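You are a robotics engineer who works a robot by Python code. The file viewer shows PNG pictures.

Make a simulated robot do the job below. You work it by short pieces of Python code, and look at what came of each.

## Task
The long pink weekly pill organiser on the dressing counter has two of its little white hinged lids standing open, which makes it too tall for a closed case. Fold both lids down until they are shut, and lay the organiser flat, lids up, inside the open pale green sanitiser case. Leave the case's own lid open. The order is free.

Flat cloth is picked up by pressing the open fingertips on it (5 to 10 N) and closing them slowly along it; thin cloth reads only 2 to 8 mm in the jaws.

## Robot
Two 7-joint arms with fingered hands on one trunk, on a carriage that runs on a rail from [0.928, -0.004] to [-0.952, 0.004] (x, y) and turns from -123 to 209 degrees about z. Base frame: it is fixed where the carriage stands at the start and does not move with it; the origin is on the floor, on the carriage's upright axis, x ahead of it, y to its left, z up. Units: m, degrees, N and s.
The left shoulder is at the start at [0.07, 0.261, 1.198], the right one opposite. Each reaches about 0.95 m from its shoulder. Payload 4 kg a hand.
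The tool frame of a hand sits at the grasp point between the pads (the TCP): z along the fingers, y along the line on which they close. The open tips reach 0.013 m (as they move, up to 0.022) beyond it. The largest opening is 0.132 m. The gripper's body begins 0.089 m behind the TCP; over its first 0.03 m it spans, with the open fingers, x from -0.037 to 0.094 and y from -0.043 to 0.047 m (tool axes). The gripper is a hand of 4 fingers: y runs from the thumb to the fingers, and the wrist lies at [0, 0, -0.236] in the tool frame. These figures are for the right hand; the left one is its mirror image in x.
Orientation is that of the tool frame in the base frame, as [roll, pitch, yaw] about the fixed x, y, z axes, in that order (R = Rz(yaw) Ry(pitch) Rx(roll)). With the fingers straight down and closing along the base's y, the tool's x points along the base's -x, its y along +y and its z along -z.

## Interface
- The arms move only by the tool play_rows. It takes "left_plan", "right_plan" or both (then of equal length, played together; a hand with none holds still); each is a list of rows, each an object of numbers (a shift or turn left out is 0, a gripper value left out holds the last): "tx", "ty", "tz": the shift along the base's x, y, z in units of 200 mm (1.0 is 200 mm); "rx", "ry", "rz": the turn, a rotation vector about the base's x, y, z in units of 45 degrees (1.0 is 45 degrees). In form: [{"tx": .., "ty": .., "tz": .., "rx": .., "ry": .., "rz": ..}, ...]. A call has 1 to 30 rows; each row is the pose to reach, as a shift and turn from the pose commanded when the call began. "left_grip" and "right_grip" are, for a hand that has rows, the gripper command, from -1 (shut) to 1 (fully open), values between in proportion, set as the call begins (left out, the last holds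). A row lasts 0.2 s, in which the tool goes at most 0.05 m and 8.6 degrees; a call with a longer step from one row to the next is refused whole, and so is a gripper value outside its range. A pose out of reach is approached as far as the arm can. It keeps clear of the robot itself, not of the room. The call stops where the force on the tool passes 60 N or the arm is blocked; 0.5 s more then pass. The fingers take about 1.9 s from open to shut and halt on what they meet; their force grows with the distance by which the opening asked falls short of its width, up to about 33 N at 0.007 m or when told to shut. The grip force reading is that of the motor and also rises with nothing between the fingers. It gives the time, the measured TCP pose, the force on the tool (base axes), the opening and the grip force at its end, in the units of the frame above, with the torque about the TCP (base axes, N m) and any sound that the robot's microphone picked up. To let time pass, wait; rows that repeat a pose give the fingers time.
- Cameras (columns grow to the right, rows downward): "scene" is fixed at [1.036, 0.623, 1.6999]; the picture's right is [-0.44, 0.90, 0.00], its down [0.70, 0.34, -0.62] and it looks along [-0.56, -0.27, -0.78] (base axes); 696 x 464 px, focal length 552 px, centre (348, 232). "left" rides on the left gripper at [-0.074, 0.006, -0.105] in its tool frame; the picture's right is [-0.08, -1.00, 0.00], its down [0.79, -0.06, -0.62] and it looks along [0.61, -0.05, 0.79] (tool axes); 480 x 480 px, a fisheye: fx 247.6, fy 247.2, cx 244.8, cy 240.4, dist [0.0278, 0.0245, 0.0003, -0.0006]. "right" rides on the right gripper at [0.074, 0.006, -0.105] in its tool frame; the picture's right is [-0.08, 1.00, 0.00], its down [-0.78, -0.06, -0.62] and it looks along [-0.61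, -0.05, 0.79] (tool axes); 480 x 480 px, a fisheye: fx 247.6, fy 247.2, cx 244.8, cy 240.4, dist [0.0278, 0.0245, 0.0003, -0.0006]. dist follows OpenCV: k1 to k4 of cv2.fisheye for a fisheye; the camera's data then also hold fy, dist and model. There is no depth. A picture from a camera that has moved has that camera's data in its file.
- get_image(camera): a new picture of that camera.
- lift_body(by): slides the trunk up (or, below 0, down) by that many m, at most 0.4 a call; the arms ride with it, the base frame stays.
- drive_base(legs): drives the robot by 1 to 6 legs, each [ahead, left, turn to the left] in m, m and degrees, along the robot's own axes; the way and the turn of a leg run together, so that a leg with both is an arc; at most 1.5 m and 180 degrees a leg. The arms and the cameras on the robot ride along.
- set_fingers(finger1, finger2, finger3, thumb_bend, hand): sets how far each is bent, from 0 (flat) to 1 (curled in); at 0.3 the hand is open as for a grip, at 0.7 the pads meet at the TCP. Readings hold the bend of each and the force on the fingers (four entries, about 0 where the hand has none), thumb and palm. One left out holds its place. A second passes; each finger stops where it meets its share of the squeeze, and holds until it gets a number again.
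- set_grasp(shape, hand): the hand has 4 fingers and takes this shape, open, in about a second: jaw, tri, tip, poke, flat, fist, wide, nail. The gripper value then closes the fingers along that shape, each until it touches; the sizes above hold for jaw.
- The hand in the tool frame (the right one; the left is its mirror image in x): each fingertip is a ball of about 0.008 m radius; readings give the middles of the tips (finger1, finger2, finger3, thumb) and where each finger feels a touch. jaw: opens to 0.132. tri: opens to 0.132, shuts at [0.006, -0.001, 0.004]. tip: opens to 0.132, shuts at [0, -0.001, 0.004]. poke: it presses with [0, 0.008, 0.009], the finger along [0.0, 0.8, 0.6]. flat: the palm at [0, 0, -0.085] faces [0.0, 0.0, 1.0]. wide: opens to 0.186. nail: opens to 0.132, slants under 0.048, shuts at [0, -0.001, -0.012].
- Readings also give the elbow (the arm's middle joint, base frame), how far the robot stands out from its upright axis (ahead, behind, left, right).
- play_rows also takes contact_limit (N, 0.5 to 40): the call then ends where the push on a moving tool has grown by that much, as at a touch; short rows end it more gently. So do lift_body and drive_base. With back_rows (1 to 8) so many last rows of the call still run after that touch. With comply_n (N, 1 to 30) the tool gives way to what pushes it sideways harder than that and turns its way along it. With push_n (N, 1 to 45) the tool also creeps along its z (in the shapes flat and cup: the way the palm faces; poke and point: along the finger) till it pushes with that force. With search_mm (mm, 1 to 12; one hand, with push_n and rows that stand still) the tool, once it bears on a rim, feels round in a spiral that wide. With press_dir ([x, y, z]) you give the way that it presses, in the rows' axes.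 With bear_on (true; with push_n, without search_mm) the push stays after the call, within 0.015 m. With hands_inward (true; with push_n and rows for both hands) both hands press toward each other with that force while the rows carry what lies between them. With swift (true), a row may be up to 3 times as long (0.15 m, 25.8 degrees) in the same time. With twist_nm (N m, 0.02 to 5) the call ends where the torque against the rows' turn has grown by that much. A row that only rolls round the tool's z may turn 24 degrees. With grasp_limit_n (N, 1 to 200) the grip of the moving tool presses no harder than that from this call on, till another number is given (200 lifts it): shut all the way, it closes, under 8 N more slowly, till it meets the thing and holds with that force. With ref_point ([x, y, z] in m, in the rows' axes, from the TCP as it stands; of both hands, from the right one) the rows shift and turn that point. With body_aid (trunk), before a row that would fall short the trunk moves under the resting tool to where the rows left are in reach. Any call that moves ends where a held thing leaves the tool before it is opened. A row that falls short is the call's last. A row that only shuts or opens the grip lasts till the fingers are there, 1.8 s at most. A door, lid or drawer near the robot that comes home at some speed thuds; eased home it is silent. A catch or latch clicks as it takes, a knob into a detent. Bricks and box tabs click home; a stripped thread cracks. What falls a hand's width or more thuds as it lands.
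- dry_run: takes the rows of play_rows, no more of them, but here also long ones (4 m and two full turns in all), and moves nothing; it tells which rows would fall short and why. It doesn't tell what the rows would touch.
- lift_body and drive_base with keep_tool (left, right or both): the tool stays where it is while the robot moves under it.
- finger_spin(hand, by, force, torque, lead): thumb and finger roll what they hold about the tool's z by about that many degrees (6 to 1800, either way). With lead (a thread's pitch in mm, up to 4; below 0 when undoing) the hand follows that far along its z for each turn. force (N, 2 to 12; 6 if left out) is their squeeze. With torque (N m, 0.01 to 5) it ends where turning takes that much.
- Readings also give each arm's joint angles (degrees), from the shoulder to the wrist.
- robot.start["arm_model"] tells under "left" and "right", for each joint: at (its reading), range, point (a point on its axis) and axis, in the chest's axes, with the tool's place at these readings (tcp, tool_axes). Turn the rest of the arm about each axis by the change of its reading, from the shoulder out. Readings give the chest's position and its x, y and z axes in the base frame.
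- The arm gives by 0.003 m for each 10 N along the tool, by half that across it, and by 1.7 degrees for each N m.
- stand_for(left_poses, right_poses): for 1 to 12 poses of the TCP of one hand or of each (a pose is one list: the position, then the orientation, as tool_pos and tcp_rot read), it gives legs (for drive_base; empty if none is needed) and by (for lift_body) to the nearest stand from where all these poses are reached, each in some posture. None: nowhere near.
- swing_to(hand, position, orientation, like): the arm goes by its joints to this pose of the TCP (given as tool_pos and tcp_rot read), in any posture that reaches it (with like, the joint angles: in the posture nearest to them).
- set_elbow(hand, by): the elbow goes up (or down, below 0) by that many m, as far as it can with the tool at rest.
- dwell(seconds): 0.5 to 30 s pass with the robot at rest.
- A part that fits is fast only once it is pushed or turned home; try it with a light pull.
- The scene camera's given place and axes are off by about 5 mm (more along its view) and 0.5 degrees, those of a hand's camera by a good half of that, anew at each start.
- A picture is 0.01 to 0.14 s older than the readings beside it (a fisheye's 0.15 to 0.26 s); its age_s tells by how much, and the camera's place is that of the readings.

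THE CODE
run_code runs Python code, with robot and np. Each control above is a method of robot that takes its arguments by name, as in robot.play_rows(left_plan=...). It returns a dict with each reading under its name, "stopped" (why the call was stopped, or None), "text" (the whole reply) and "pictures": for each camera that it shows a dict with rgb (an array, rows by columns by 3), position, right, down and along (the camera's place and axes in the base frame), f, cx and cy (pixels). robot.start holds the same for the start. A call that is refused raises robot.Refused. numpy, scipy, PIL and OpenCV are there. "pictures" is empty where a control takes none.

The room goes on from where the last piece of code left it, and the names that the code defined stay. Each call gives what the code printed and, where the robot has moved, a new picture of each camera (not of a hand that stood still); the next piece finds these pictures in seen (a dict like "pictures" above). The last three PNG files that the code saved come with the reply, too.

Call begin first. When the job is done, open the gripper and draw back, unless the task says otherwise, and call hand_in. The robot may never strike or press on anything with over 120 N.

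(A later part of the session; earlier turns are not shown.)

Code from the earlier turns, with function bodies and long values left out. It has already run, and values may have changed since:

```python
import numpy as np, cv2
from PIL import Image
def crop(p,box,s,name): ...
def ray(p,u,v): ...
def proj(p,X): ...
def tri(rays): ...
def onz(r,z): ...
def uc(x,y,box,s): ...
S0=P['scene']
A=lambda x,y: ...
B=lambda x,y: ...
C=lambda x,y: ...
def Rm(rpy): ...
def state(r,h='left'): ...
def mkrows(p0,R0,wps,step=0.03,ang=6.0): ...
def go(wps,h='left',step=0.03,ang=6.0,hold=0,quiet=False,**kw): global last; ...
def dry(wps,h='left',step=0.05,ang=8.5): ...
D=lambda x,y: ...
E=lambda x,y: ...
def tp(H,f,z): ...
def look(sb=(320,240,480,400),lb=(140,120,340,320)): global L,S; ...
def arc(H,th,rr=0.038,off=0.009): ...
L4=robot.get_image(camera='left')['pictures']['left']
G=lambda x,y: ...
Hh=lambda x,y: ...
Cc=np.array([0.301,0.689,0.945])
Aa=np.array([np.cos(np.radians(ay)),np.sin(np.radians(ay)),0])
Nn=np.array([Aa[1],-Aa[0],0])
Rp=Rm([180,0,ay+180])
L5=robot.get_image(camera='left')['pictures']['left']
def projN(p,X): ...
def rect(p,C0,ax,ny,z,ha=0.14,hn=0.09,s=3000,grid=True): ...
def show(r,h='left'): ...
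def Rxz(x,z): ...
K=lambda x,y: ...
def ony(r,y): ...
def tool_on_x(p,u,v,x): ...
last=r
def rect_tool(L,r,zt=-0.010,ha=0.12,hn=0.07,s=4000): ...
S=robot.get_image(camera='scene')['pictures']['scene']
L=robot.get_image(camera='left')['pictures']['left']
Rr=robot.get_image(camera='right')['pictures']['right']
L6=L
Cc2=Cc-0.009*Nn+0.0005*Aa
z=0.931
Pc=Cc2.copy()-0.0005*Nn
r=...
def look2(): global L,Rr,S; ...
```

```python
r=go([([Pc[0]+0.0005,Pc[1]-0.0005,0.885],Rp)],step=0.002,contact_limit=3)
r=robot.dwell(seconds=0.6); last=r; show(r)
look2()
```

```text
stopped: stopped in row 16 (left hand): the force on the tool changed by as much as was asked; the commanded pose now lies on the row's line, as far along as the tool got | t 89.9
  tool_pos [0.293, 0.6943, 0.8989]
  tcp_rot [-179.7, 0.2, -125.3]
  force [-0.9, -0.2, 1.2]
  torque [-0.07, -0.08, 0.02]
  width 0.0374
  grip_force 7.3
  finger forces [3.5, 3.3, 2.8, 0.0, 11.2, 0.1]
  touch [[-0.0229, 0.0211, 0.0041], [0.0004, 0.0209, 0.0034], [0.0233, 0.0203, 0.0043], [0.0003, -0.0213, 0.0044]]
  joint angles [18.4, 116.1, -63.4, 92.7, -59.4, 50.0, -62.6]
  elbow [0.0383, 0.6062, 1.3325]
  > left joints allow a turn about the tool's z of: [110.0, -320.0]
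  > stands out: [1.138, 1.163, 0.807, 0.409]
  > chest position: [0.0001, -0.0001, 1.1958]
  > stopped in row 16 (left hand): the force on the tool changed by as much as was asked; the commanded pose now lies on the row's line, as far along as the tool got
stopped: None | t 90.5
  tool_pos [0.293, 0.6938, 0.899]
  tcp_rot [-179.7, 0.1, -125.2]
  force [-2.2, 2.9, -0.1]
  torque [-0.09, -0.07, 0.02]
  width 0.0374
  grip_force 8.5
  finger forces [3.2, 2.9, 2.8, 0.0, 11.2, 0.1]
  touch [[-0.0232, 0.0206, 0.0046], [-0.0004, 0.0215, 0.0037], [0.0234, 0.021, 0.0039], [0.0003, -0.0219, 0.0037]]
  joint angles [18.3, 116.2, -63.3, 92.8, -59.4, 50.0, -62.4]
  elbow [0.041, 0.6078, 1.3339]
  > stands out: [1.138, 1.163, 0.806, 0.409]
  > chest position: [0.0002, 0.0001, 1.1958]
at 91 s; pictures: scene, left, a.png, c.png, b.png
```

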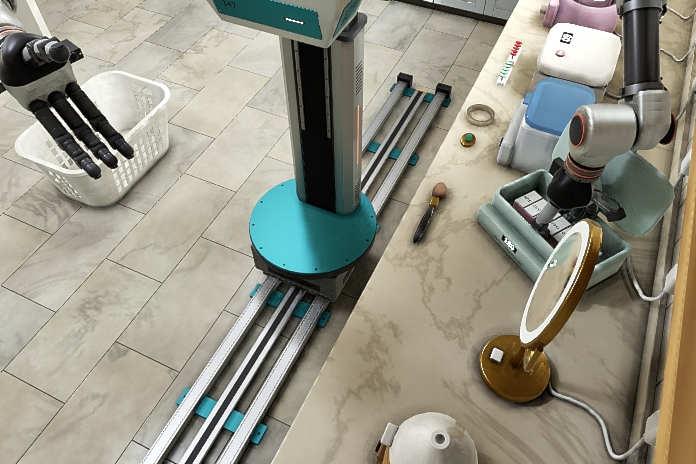

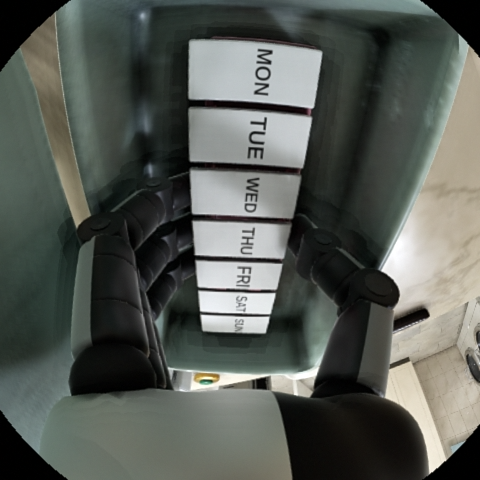

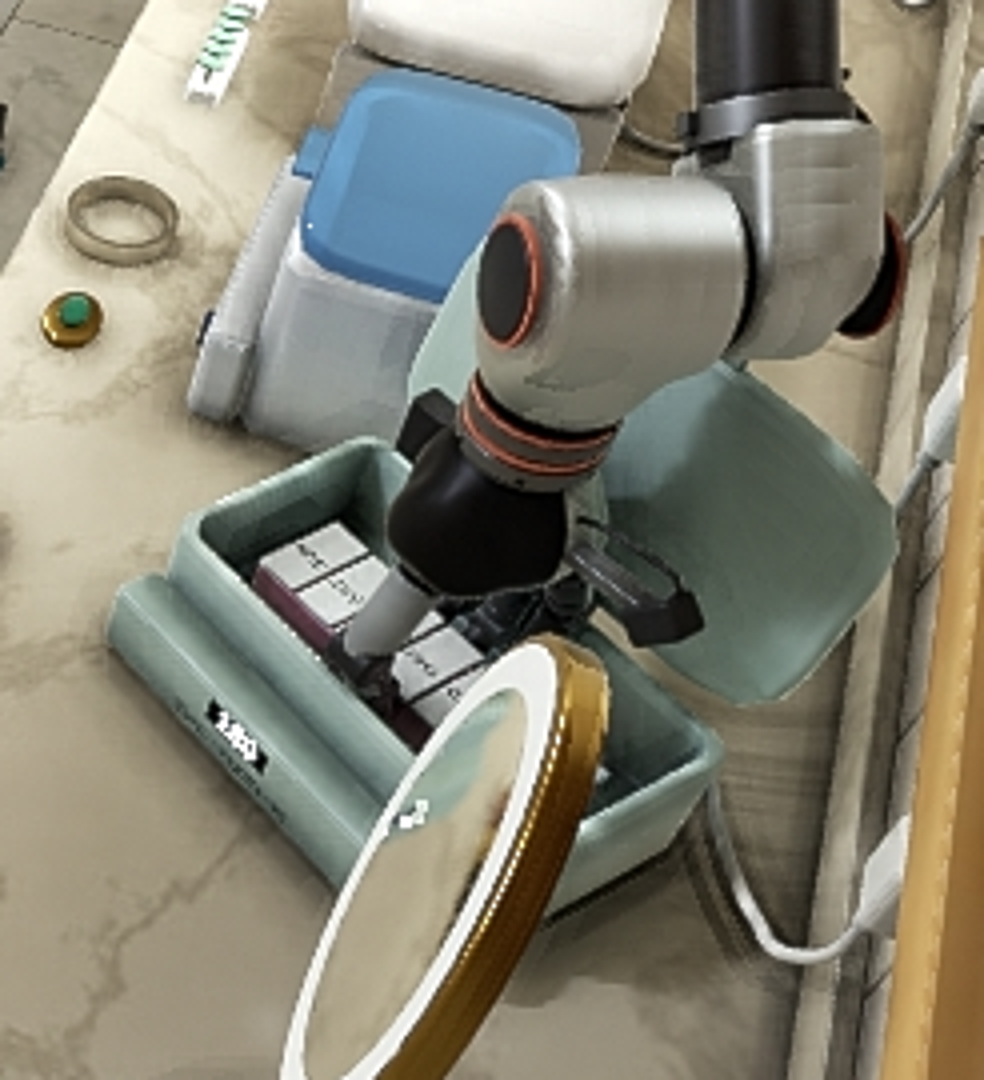

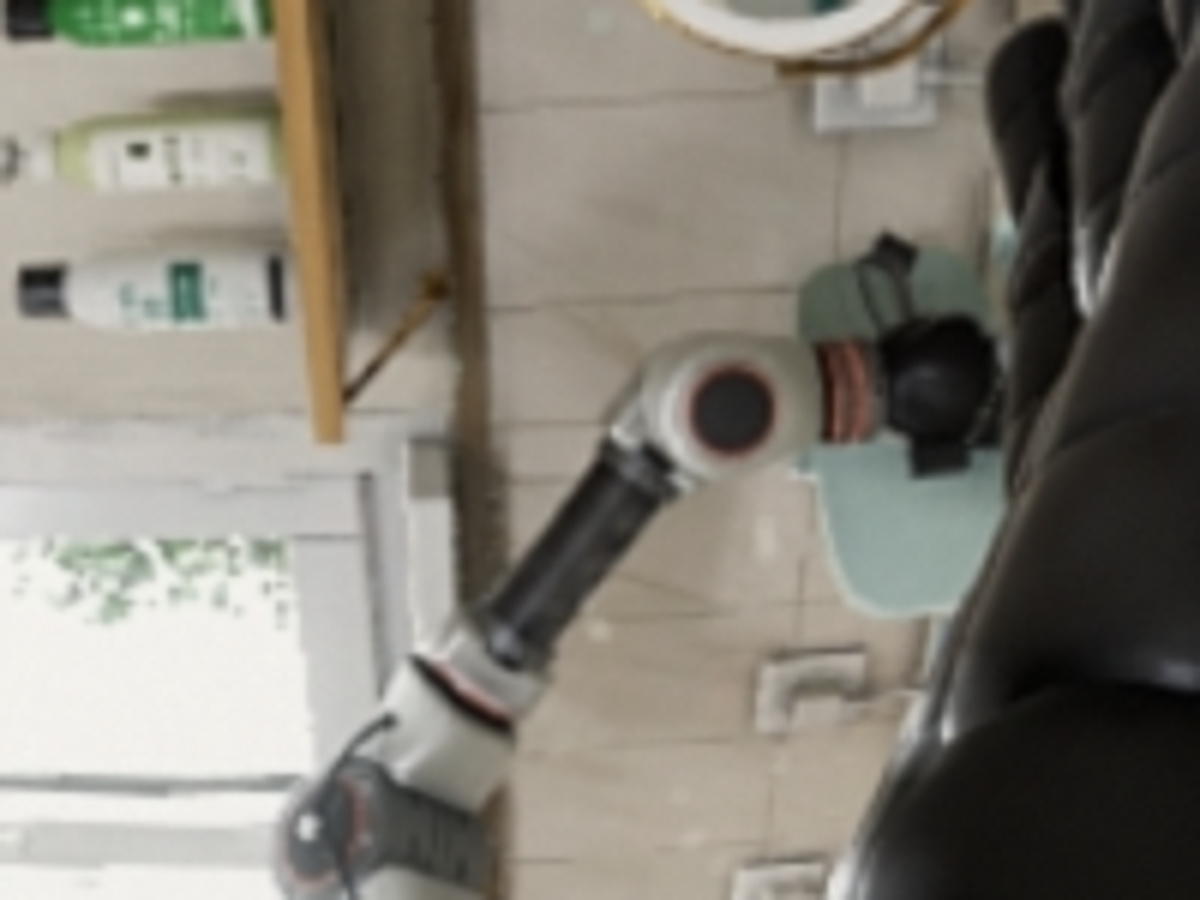

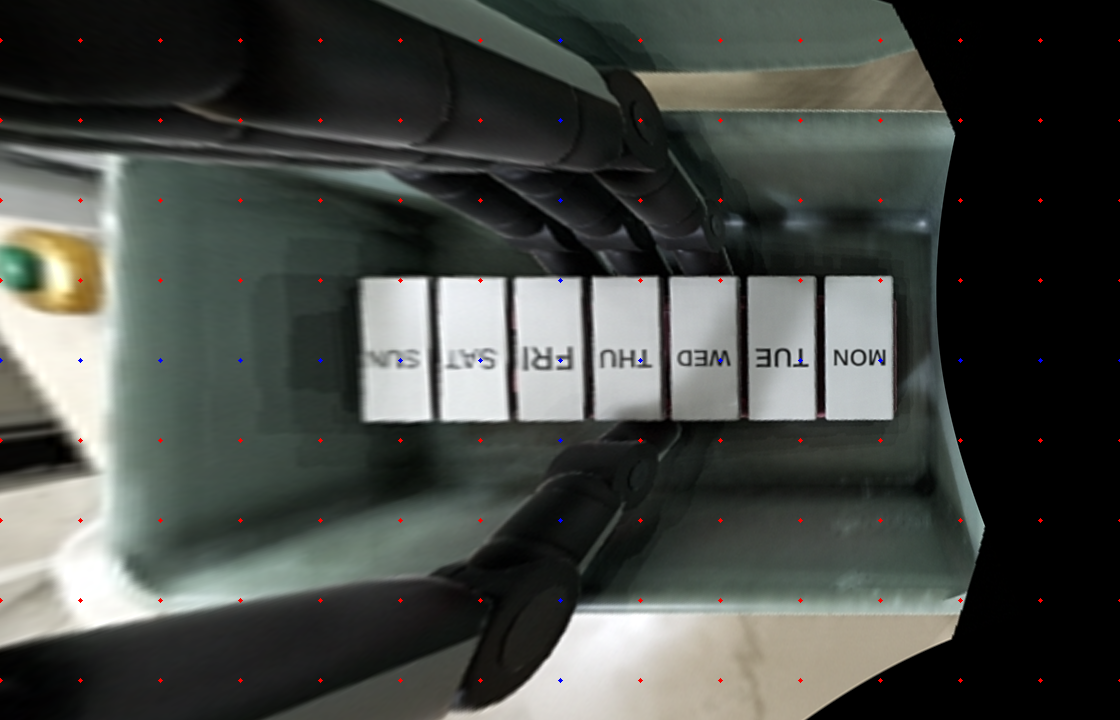

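```python
def rel(d,n=1,hold=0,**kw):
    global last
    rows=[dict(tx=float(d[0]*i/n/0.2),ty=float(d[1]*i/n/0.2),tz=float(d[2]*i/n/0.2)) for i in range(1,n+1)]
    rows+=[rows[-1]]*hold
    r=robot.play_rows(left_plan=rows,**kw); last=r
    f=np.array(r['left_force']); t=np.array(r['left_torque']); p=np.array(r['left_tool_pos'])-Cc2
    print('stop',r['stopped'],'| a,n,z',round(p@Aa,4),round(p@Nn,4),r['left_tool_pos'][2],'| Fa,Fn,Fz',round(f@Aa,2),round(f@Nn,2),f[2],'| Ta,Tn',round(t@Aa,3),round(t@Nn,3),'|',r['left_finger forces'],r['left_width'])
    for l in r['text'].split('\n'):
        if 'heard' in l or 'leant' in l: print('  >',l)
    return r
r=rel(-0.0025*Nn,n=2,hold=4)
```

```text
stop None | a,n,z -0.0013 -0.0029 0.8979 | Fa,Fn,Fz -0.04 0.64 -1.1 | Ta,Tn 0.028 0.005 | [3.5, 3.4, 2.9, 0.0, 9.0, 0.1] 0.0374
at 92 s; pictures: scene
```

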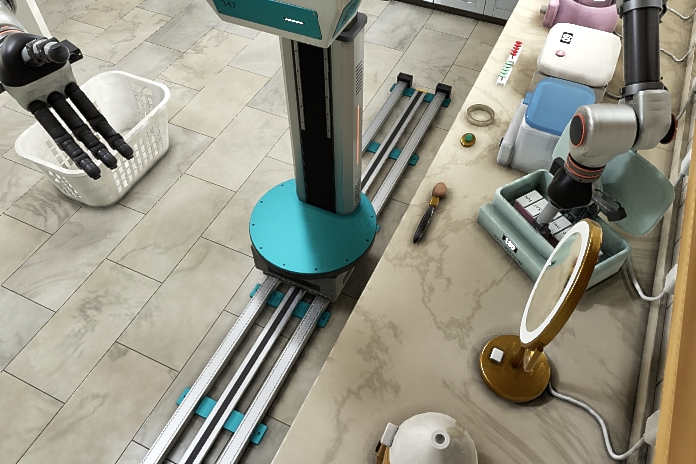

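```python
for i in range(6):
    r=rel(np.array([0,0,-0.001]),n=1,hold=4)
    f=np.array(r['left_force'])
    if f[2]>0.8 or abs(f@Nn)>2.5: break
print(r['left_touch'],r['left_fingertips'])
look2()
```

```text
stop None | a,n,z -0.0013 -0.0028 0.8976 | Fa,Fn,Fz 1.16 -0.08 1.8 | Ta,Tn -0.025 -0.019 | [3.9, 3.7, 3.1, 0.1, 10.5, 0.0] 0.0374
[[-0.023, 0.0204, 0.0041], [-0.0004, 0.0201, 0.0041], [0.0234, 0.0206, 0.004], [0.0001, -0.0214, 0.0051]] [[-0.023, 0.0271, 0.0054], [0.0002, 0.0256, 0.005], [0.023, 0.0265, 0.0057], [-0.0001, -0.029, 0.0044]]
at 93 s; pictures: scene, a.png, c.png, b.png
```

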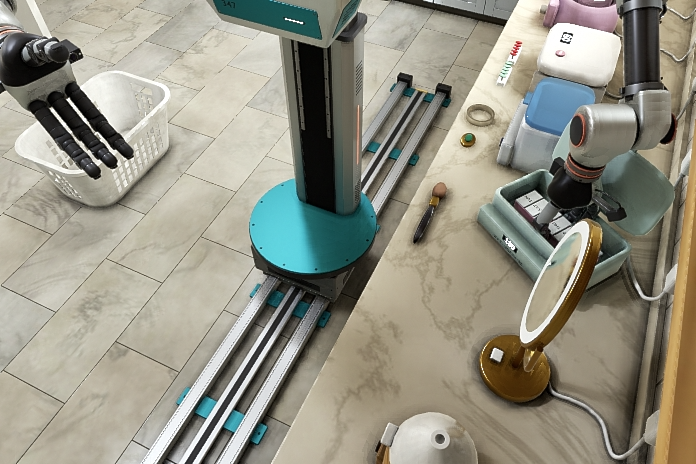

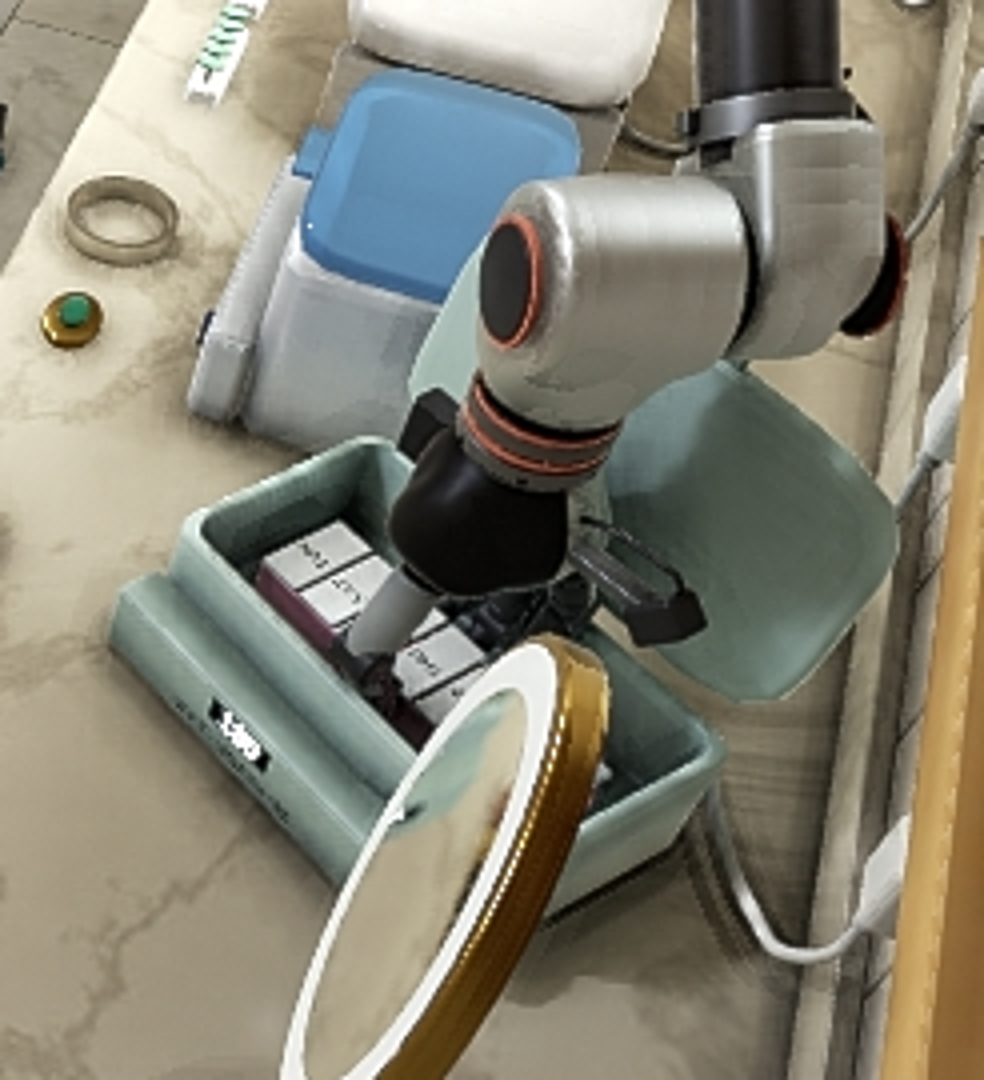

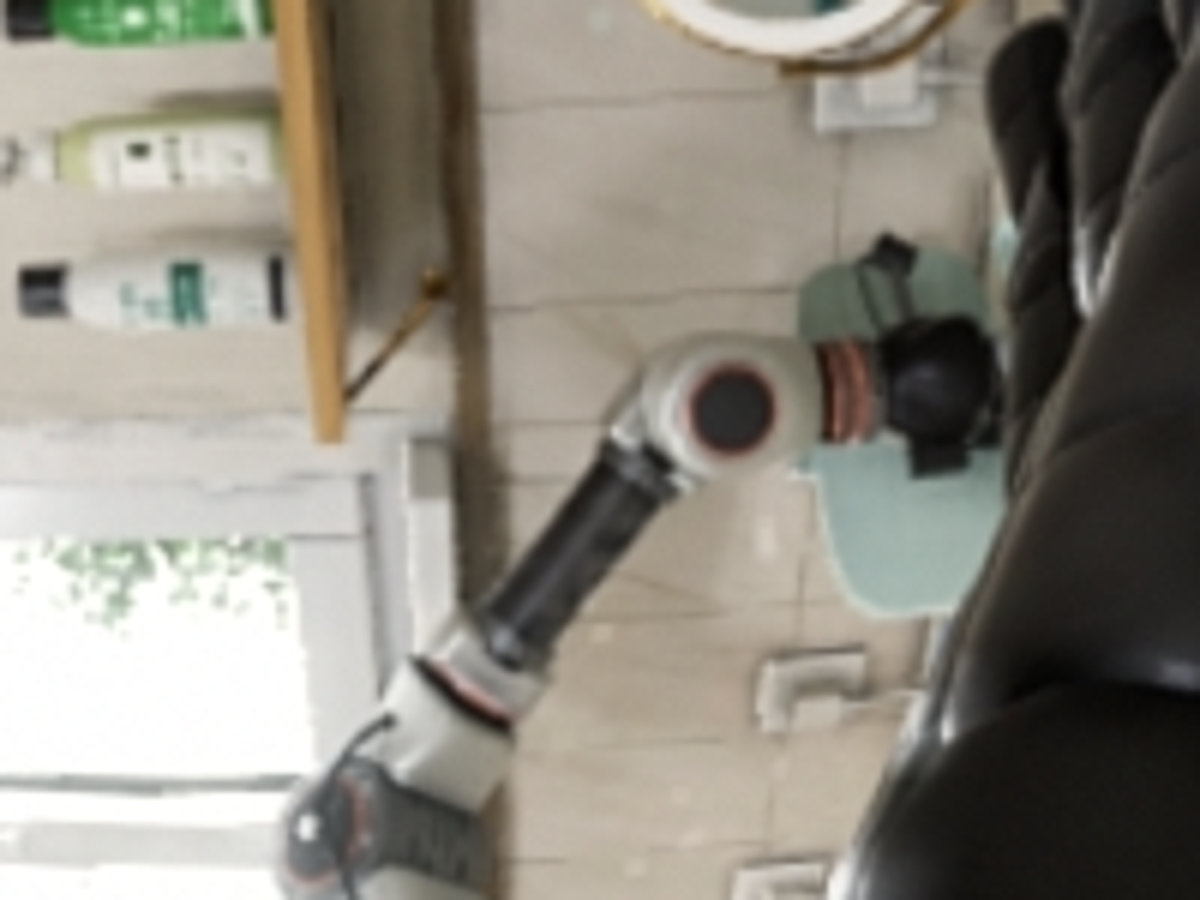

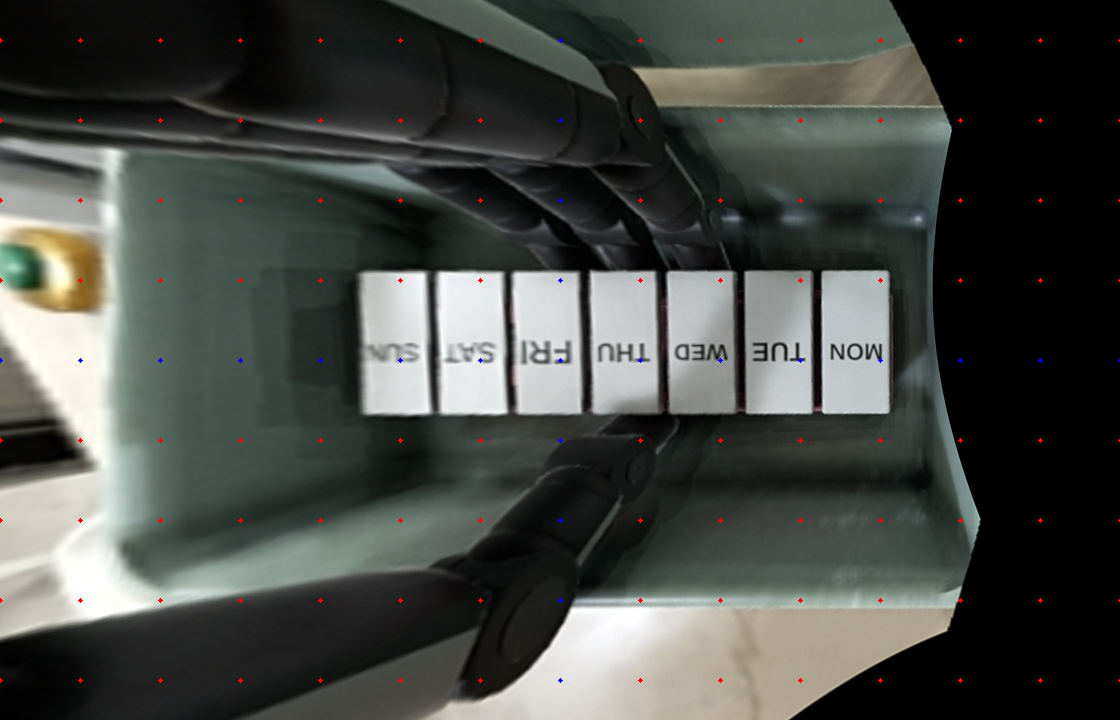

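```python
La=L; ra=last
def lidedge(L):
    g=cv2.cvtColor(L['rgb'],cv2.COLOR_RGB2GRAY).astype(float)
    out=[]
    for (x0,x1,y0,y1) in [(215,235,25,60),(215,235,322,345)]:
        pr=g[y0:y1,x0:x1].mean(1); d=np.abs(np.diff(pr)); i=d.argmax(); w=d[max(i-1,0):i+2]; out.append(round(y0+0.5+(w*np.arange(max(i-1,0),i+2)).sum()/w.sum(),2))
    for (x0,x1,y0,y1) in [(175,205,60,80),(305,335,70,85),(192,212,318,326),(258,280,318,326)]:
        pr=g[y0:y1,x0:x1].mean(0); d=np.abs(np.diff(pr)); i=d.argmax(); w=d[max(i-1,0):i+2]; out.append(round(x0+0.5+(w*np.arange(max(i-1,0),i+2)).sum()/w.sum(),2))
    return out
print('L6',lidedge(L6)); print('now',lidedge(La))
r=rel(np.array([0,0,0.001]),n=1,hold=3)
def tilt(deg,axis,n=2,hold=4):
    global last
    rows=[dict(zip(('rx','ry','rz'),map(float,axis*deg*i/n/45))) for i in range(1,n+1)]; rows+=[rows[-1]]*hold
    r=robot.play_rows(left_plan=rows); last=r
    f=np.array(r['left_force']); t=np.array(r['left_torque'])
    print(r['stopped'],r['left_tool_pos'],r['left_tcp_rot'],'F',round(f@Aa,2),round(f@Nn,2),f[2],'T',round(t@Aa,3),round(t@Nn,3),r['left_finger forces'])
    L=robot.get_image(camera='left')['pictures']['left']; print('  ',lidedge(L)); return L
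Lb=tilt(-1,Nn); Lb=tilt(-1,Nn)
```

```text
L6 [np.float64(39.54), np.float64(340.53), np.float64(189.5), np.float64(319.74), np.float64(192.54), np.float64(269.59)]
now [np.float64(39.58), np.float64(331.87), np.float64(188.25), np.float64(318.48), np.float64(200.75), np.float64(268.48)]
stop None | a,n,z -0.0013 -0.0028 0.8977 | Fa,Fn,Fz 0.39 -0.15 0.9 | Ta,Tn 0.033 -0.023 | [3.8, 3.6, 2.9, 0.0, 10.0, 0.1] 0.0374
None [0.292, 0.6947, 0.8999] [-179.8, -1.0, -125.2] F -1.1 1.75 0.6 T 0.117 0.028 [4.5, 3.3, 2.7, 0.1, 8.2, 0.1]
   [np.float64(39.56), np.float64(331.87), np.float64(188.35), np.float64(318.56), np.float64(200.73), np.float64(268.46)]
None [0.2925, 0.6962, 0.899] [-179.9, -1.8, -125.0] F -0.25 1.39 0.6 T 0.081 0.029 [5.3, 2.8, 2.7, 0.1, 9.2, 0.0]
   [np.float64(39.55), np.float64(331.67), np.float64(188.35), np.float64(318.75), np.float64(200.77), np.float64(268.32)]
at 97 s; pictures: scene
```

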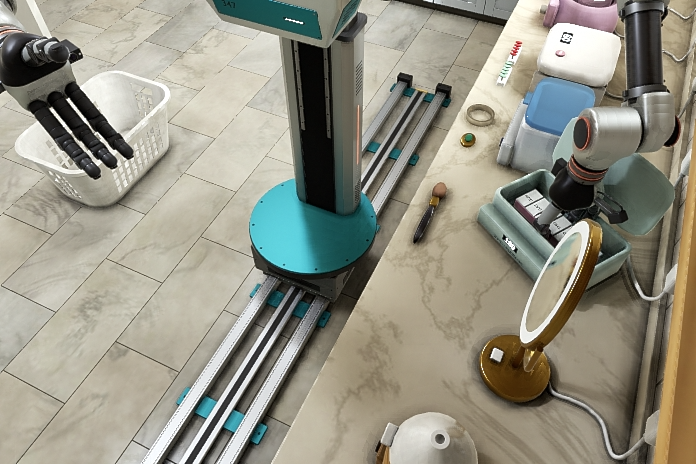

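```python
for k in range(3):
    r=rel(np.array([0,0,0.0012]),n=1,hold=1)
    Lb=tilt(-1.5,Nn)
    e=lidedge(Lb)
    if abs(e[1]-331.8)>0.8 or abs(np.array(last['left_torque'])@Nn)>0.1: break
look2()
```

```text
stop None | a,n,z -0.0014 -0.0014 0.8996 | Fa,Fn,Fz -0.59 0.9 -0.1 | Ta,Tn 0.009 0.03 | [3.8, 2.7, 2.7, 0.1, 8.3, 0.0] 0.0374
None [0.2919, 0.6943, 0.8999] [-179.9, -3.6, -125.0] F -0.25 0.17 -0.2 T 0.016 0.075 [3.8, 2.6, 2.8, 0.1, 8.3, 0.0]
   [np.float64(39.58), np.float64(329.98), np.float64(187.51), np.float64(319.71), np.float64(201.3), np.float64(267.63)]
at 98 s; pictures: scene, a.png, c.png, b.png
```

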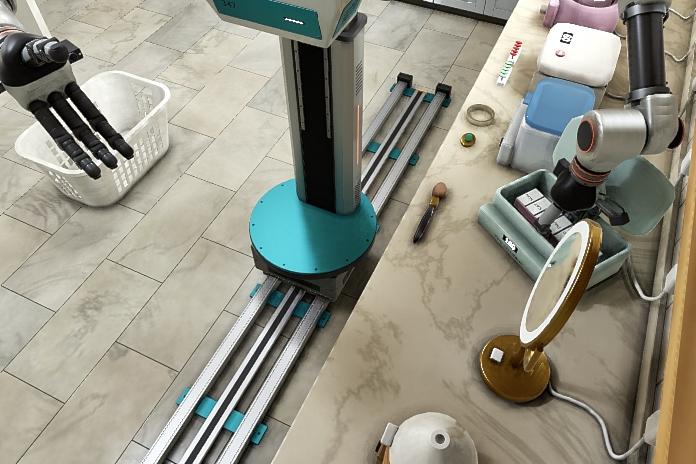

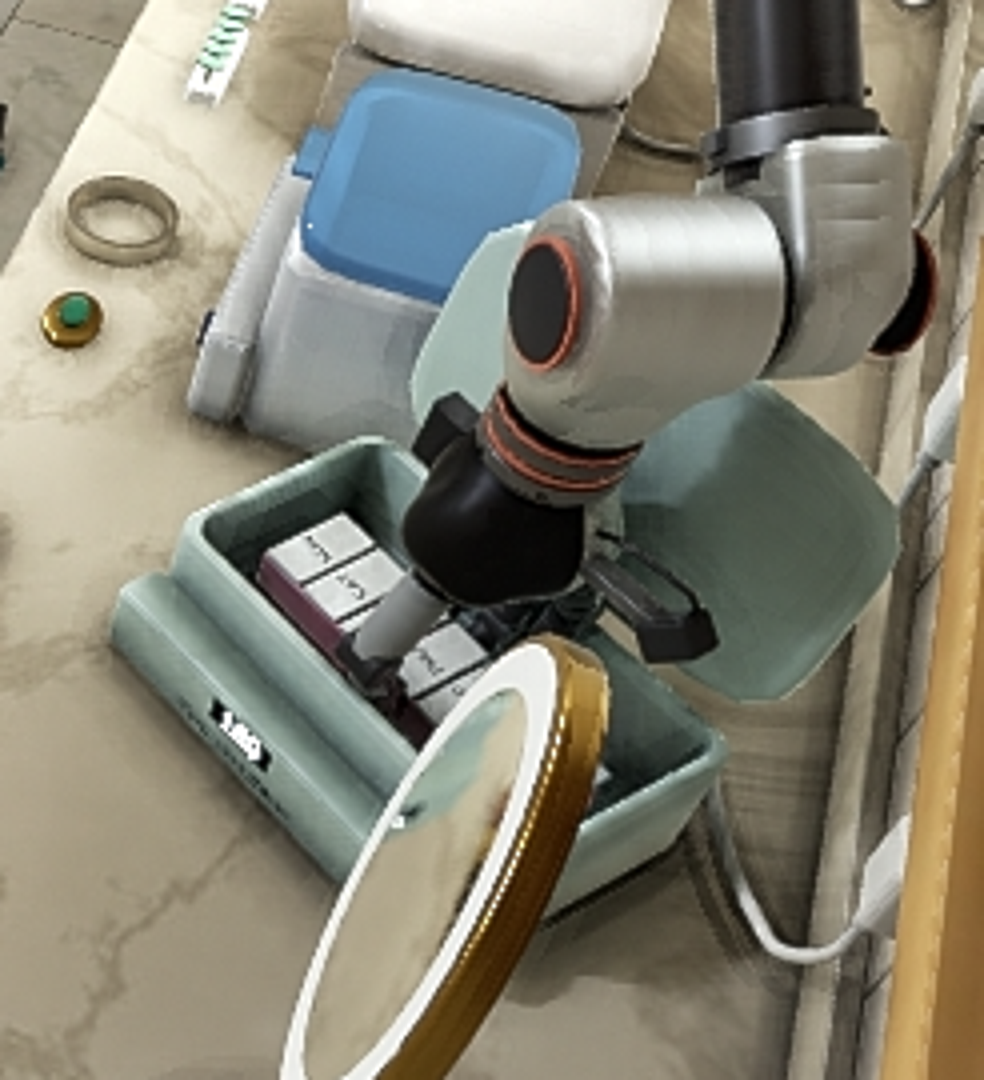

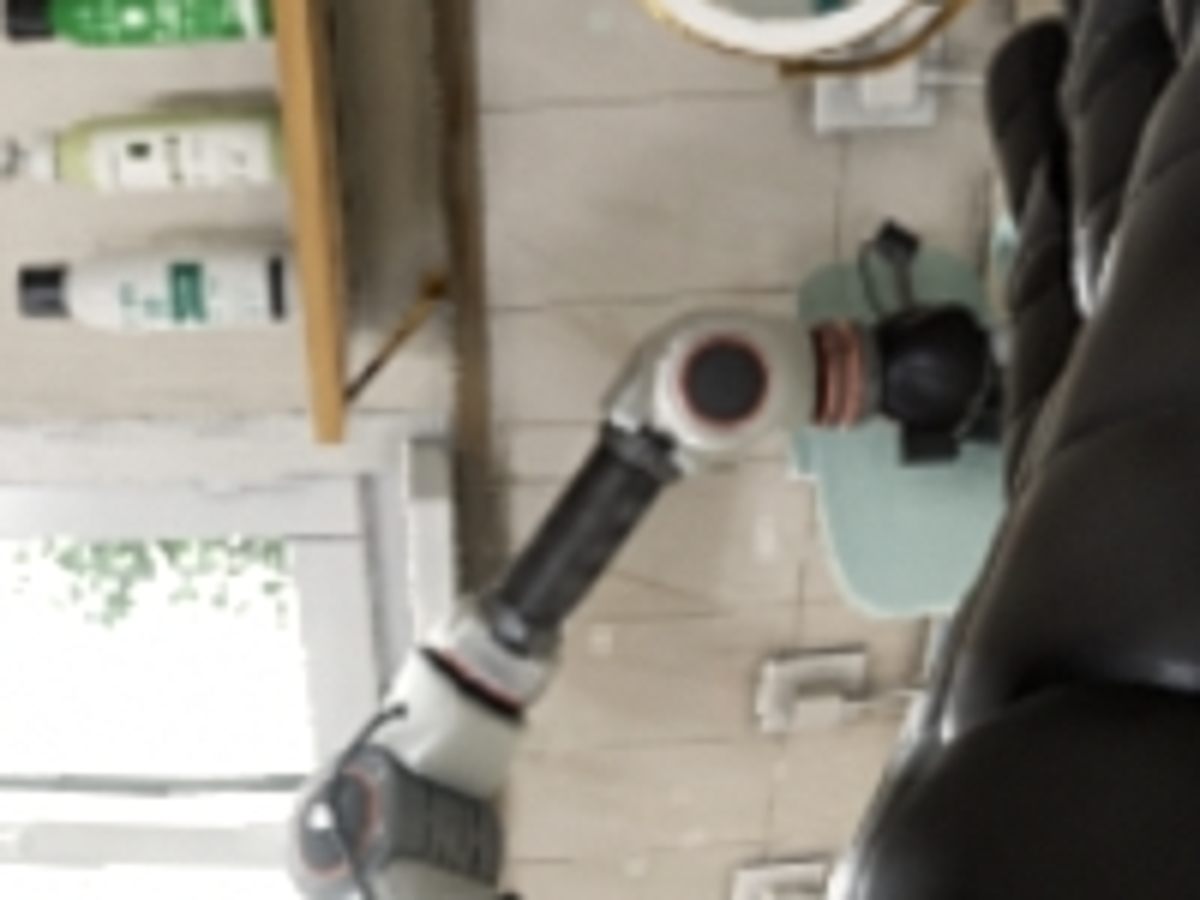

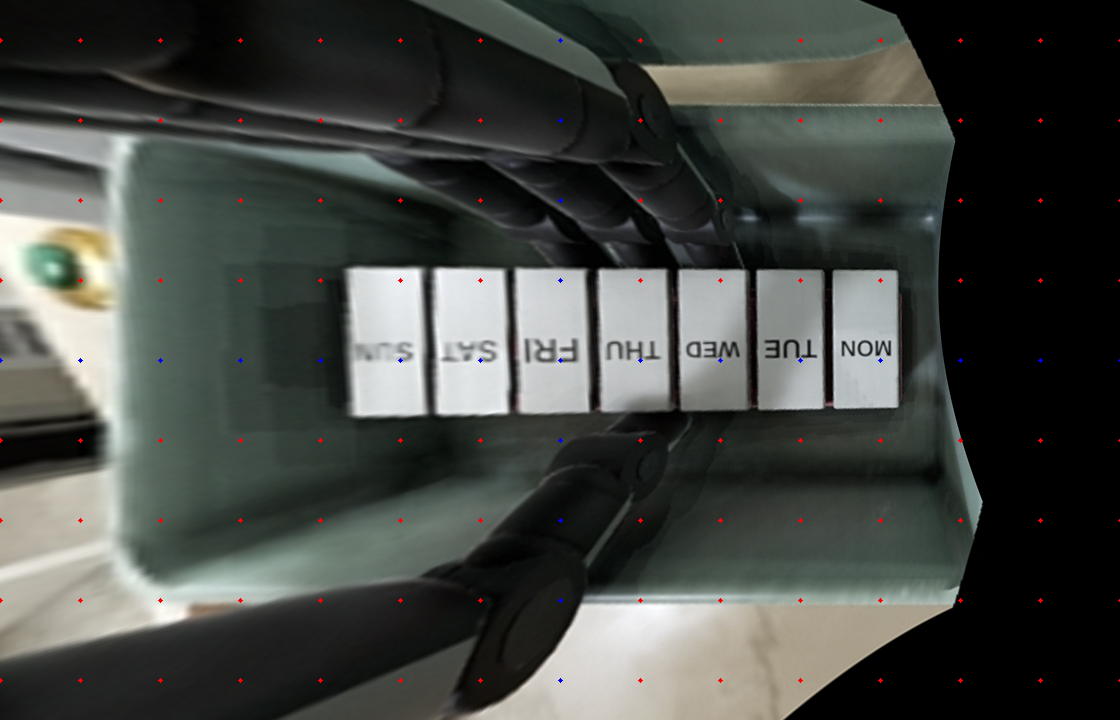

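```python
Lb=tilt(3.2,Nn,n=4)
dz=0.8985-last['left_tool_pos'][2]
r=rel(np.array([0,0,dz]),n=2,hold=3)
gw=lambda w: 2*w/0.132-1
r=rel(np.zeros(3),n=1,hold=5,left_grip=gw(0.044))
print(r.get('left_touch'),r['left_fingertips'])
look2(); print(lidedge(L))
```

```text
None [0.292, 0.6944, 0.8999] [-179.6, -0.6, -125.1] F 0.88 -0.13 -0.5 T -0.02 -0.011 [3.1, 2.7, 2.7, 0.0, 8.1, 0.0]
   [np.float64(39.56), np.float64(331.78), np.float64(188.25), np.float64(318.58), np.float64(200.77), np.float64(268.39)]
stop None | a,n,z -0.001 -0.0023 0.8991 | Fa,Fn,Fz 0.94 -0.05 0.2 | Ta,Tn 0.058 -0.004 | [3.7, 2.8, 2.7, 0.1, 8.3, 0.1] 0.0374
stop None | a,n,z 0.0 -0.0014 0.8996 | Fa,Fn,Fz 1.05 0.97 2.7 | Ta,Tn -0.191 0.024 | [9.8, 8.6, 7.3, 0.0, 24.5, 0.0] 0.0407
[[-0.0232, 0.0569, -0.0311], [0.0001, 0.0567, -0.0313], [0.023, 0.0565, -0.0305], [-0.0002, -0.0568, -0.0307]] [[-0.0228, 0.0285, 0.0049], [0.0002, 0.0279, 0.0048], [0.0229, 0.0294, 0.0055], [-0.0003, -0.0297, 0.0039]]
[np.float64(39.47), np.float64(331.56), np.float64(187.44), np.float64(317.56), np.float64(198.61), np.float64(266.3)]
at 104 s; pictures: scene, left, a.png, c.png, b.png
```

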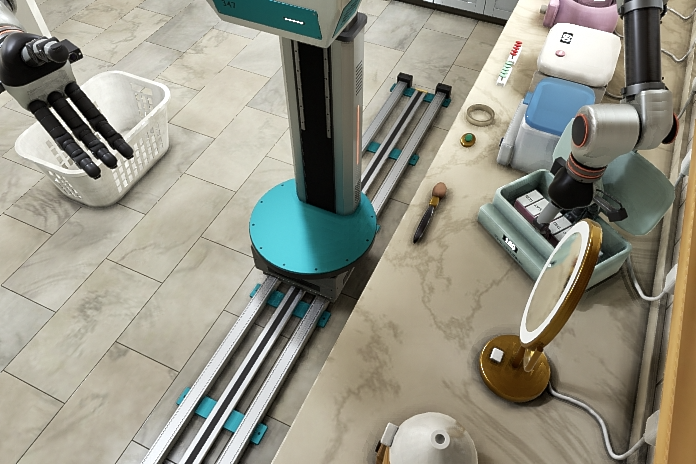

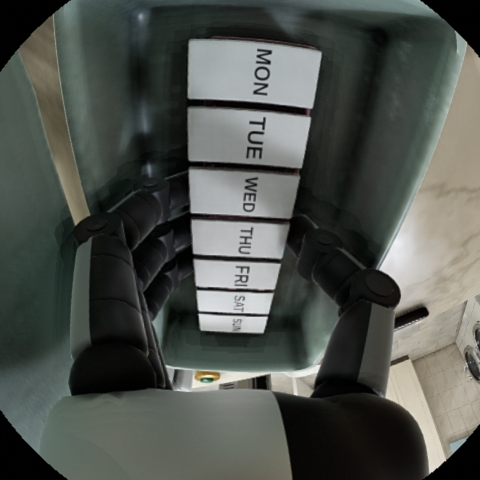

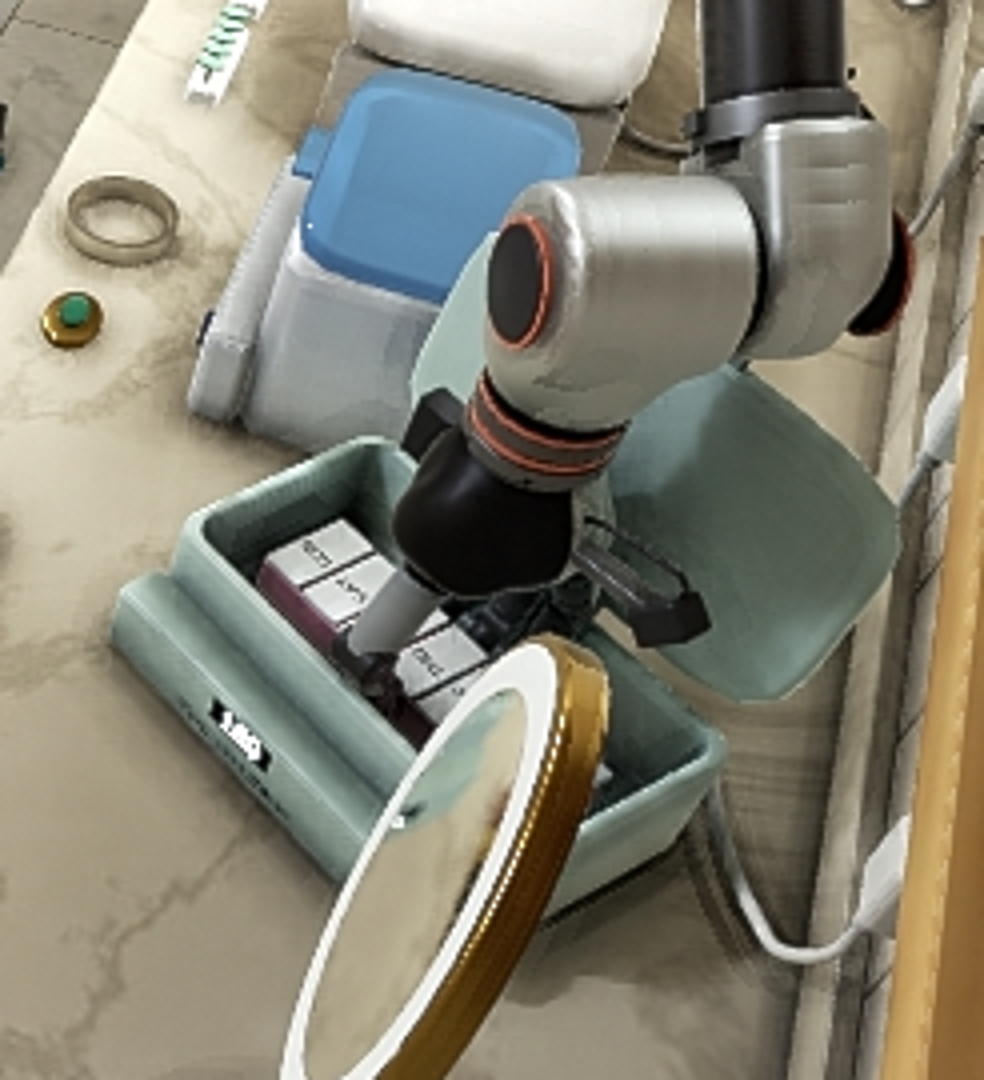

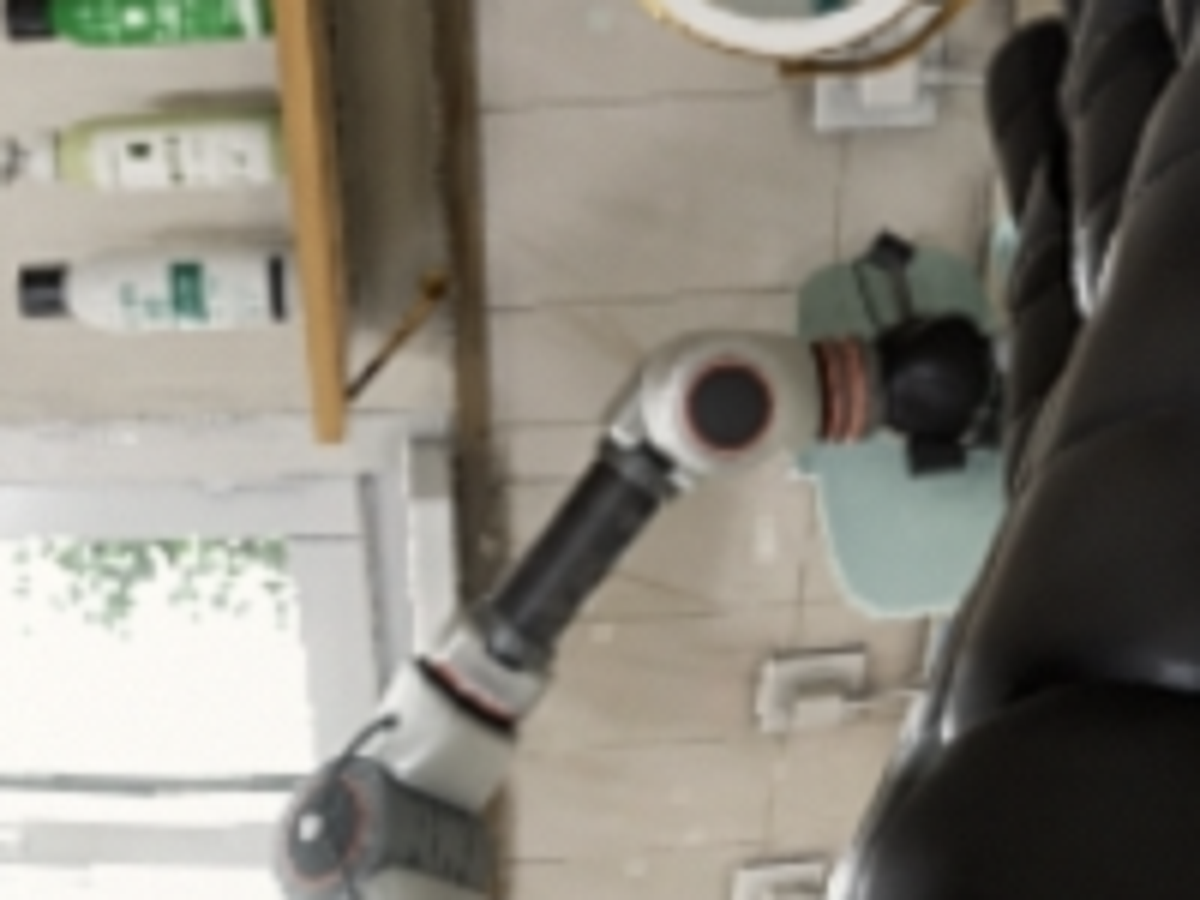

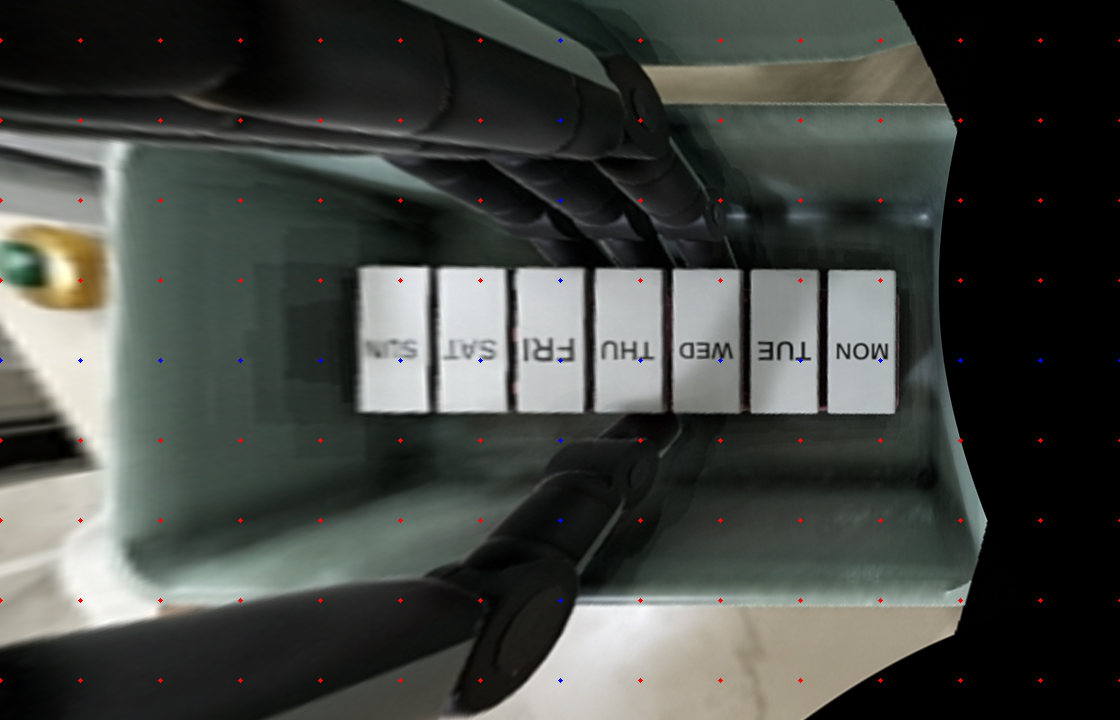

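```python
r=rel(np.zeros(3),n=1,hold=4,left_grip=gw(0.0395))
print(r.get('left_touch'),r['left_fingertips'],r['left_grip_force'])
L=robot.get_image(camera='left')['pictures']['left']; print(lidedge(L))
```

```text
stop None | a,n,z 0.0007 -0.0022 0.8992 | Fa,Fn,Fz 0.62 0.54 3.4 | Ta,Tn -0.064 -0.004 | [4.0, 2.8, 2.0, 0.0, 9.2, 0.0] 0.0398
[[-0.023, 0.0559, -0.0315], [0.0006, 0.0566, -0.0311], [0.0231, 0.0568, -0.0301], [0.0003, -0.0589, -0.03]] [[-0.0229, 0.0282, 0.0061], [-0.0003, 0.0274, 0.0062], [0.0223, 0.028, 0.0055], [-0.0006, -0.0318, 0.0044]] 0.0
[np.float64(39.61), np.float64(330.69), np.float64(189.32), np.float64(318.6), np.float64(199.61), np.float64(266.53)]
at 105 s; pictures: scene
```

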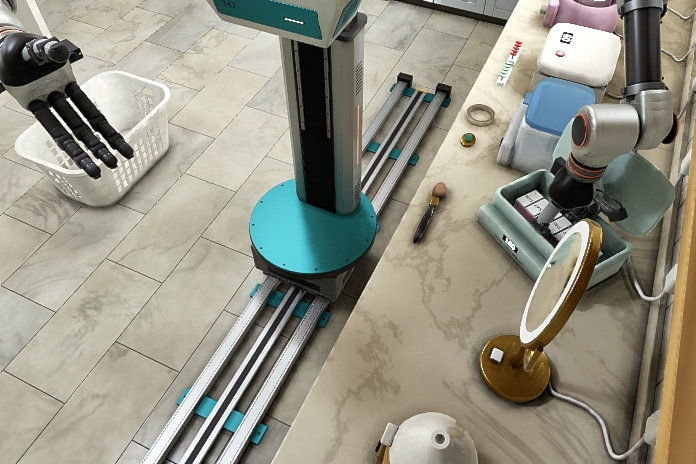

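```python
for i in range(2):
    r=rel(np.array([0,0,0.0015]),n=2,hold=3)
    print(r.get('left_touch'),r['left_fingertips'],r['left_grip_force'])
    L=robot.get_image(camera='left')['pictures']['left']; e=np.array(lidedge(L)); print(e,e[3]-e[2],e[5]-e[4])
look2()
```

```text
stop None | a,n,z 0.0007 -0.0018 0.8994 | Fa,Fn,Fz -0.12 0.7 0.8 | Ta,Tn -0.094 0.005 | [4.4, 1.7, 1.9, 0.1, 7.4, 0.0] 0.0404
[[-0.023, 0.0569, -0.0308], [0.0004, 0.0575, -0.0301], [0.0228, 0.0571, -0.0311], [-0.0004, -0.057, -0.03]] [[-0.0234, 0.0278, 0.0055], [0.0, 0.0283, 0.0044], [0.0226, 0.0288, 0.0051], [-0.0003, -0.0305, 0.004]] 0.0
[ 39.46 330.93 188.87 319.66 199.71 266.61] 130.79000000000002 66.9
stop None | a,n,z -0.0013 -0.0029 0.9011 | Fa,Fn,Fz -0.16 -0.75 -0.3 | Ta,Tn 0.0 0.0 | [2.0, 1.9, 1.6, 0.1, 5.4, 0.0] 0.0399
[[-0.0224, 0.0217, 0.0031], [-0.0005, 0.0223, 0.0029], [0.0231, 0.0223, 0.0015], [0.0006, -0.0213, 0.0028]] [[-0.0234, 0.0278, 0.0055], [-0.0001, 0.0267, 0.0048], [0.0233, 0.0274, 0.0048], [-0.0004, -0.0287, 0.003]] 3.9
[ 39.75 328.89 187.38 314.21 202.05 267.26] 126.82999999999998 65.20999999999998
at 108 s; pictures: scene, a.png, c.png, b.png
```

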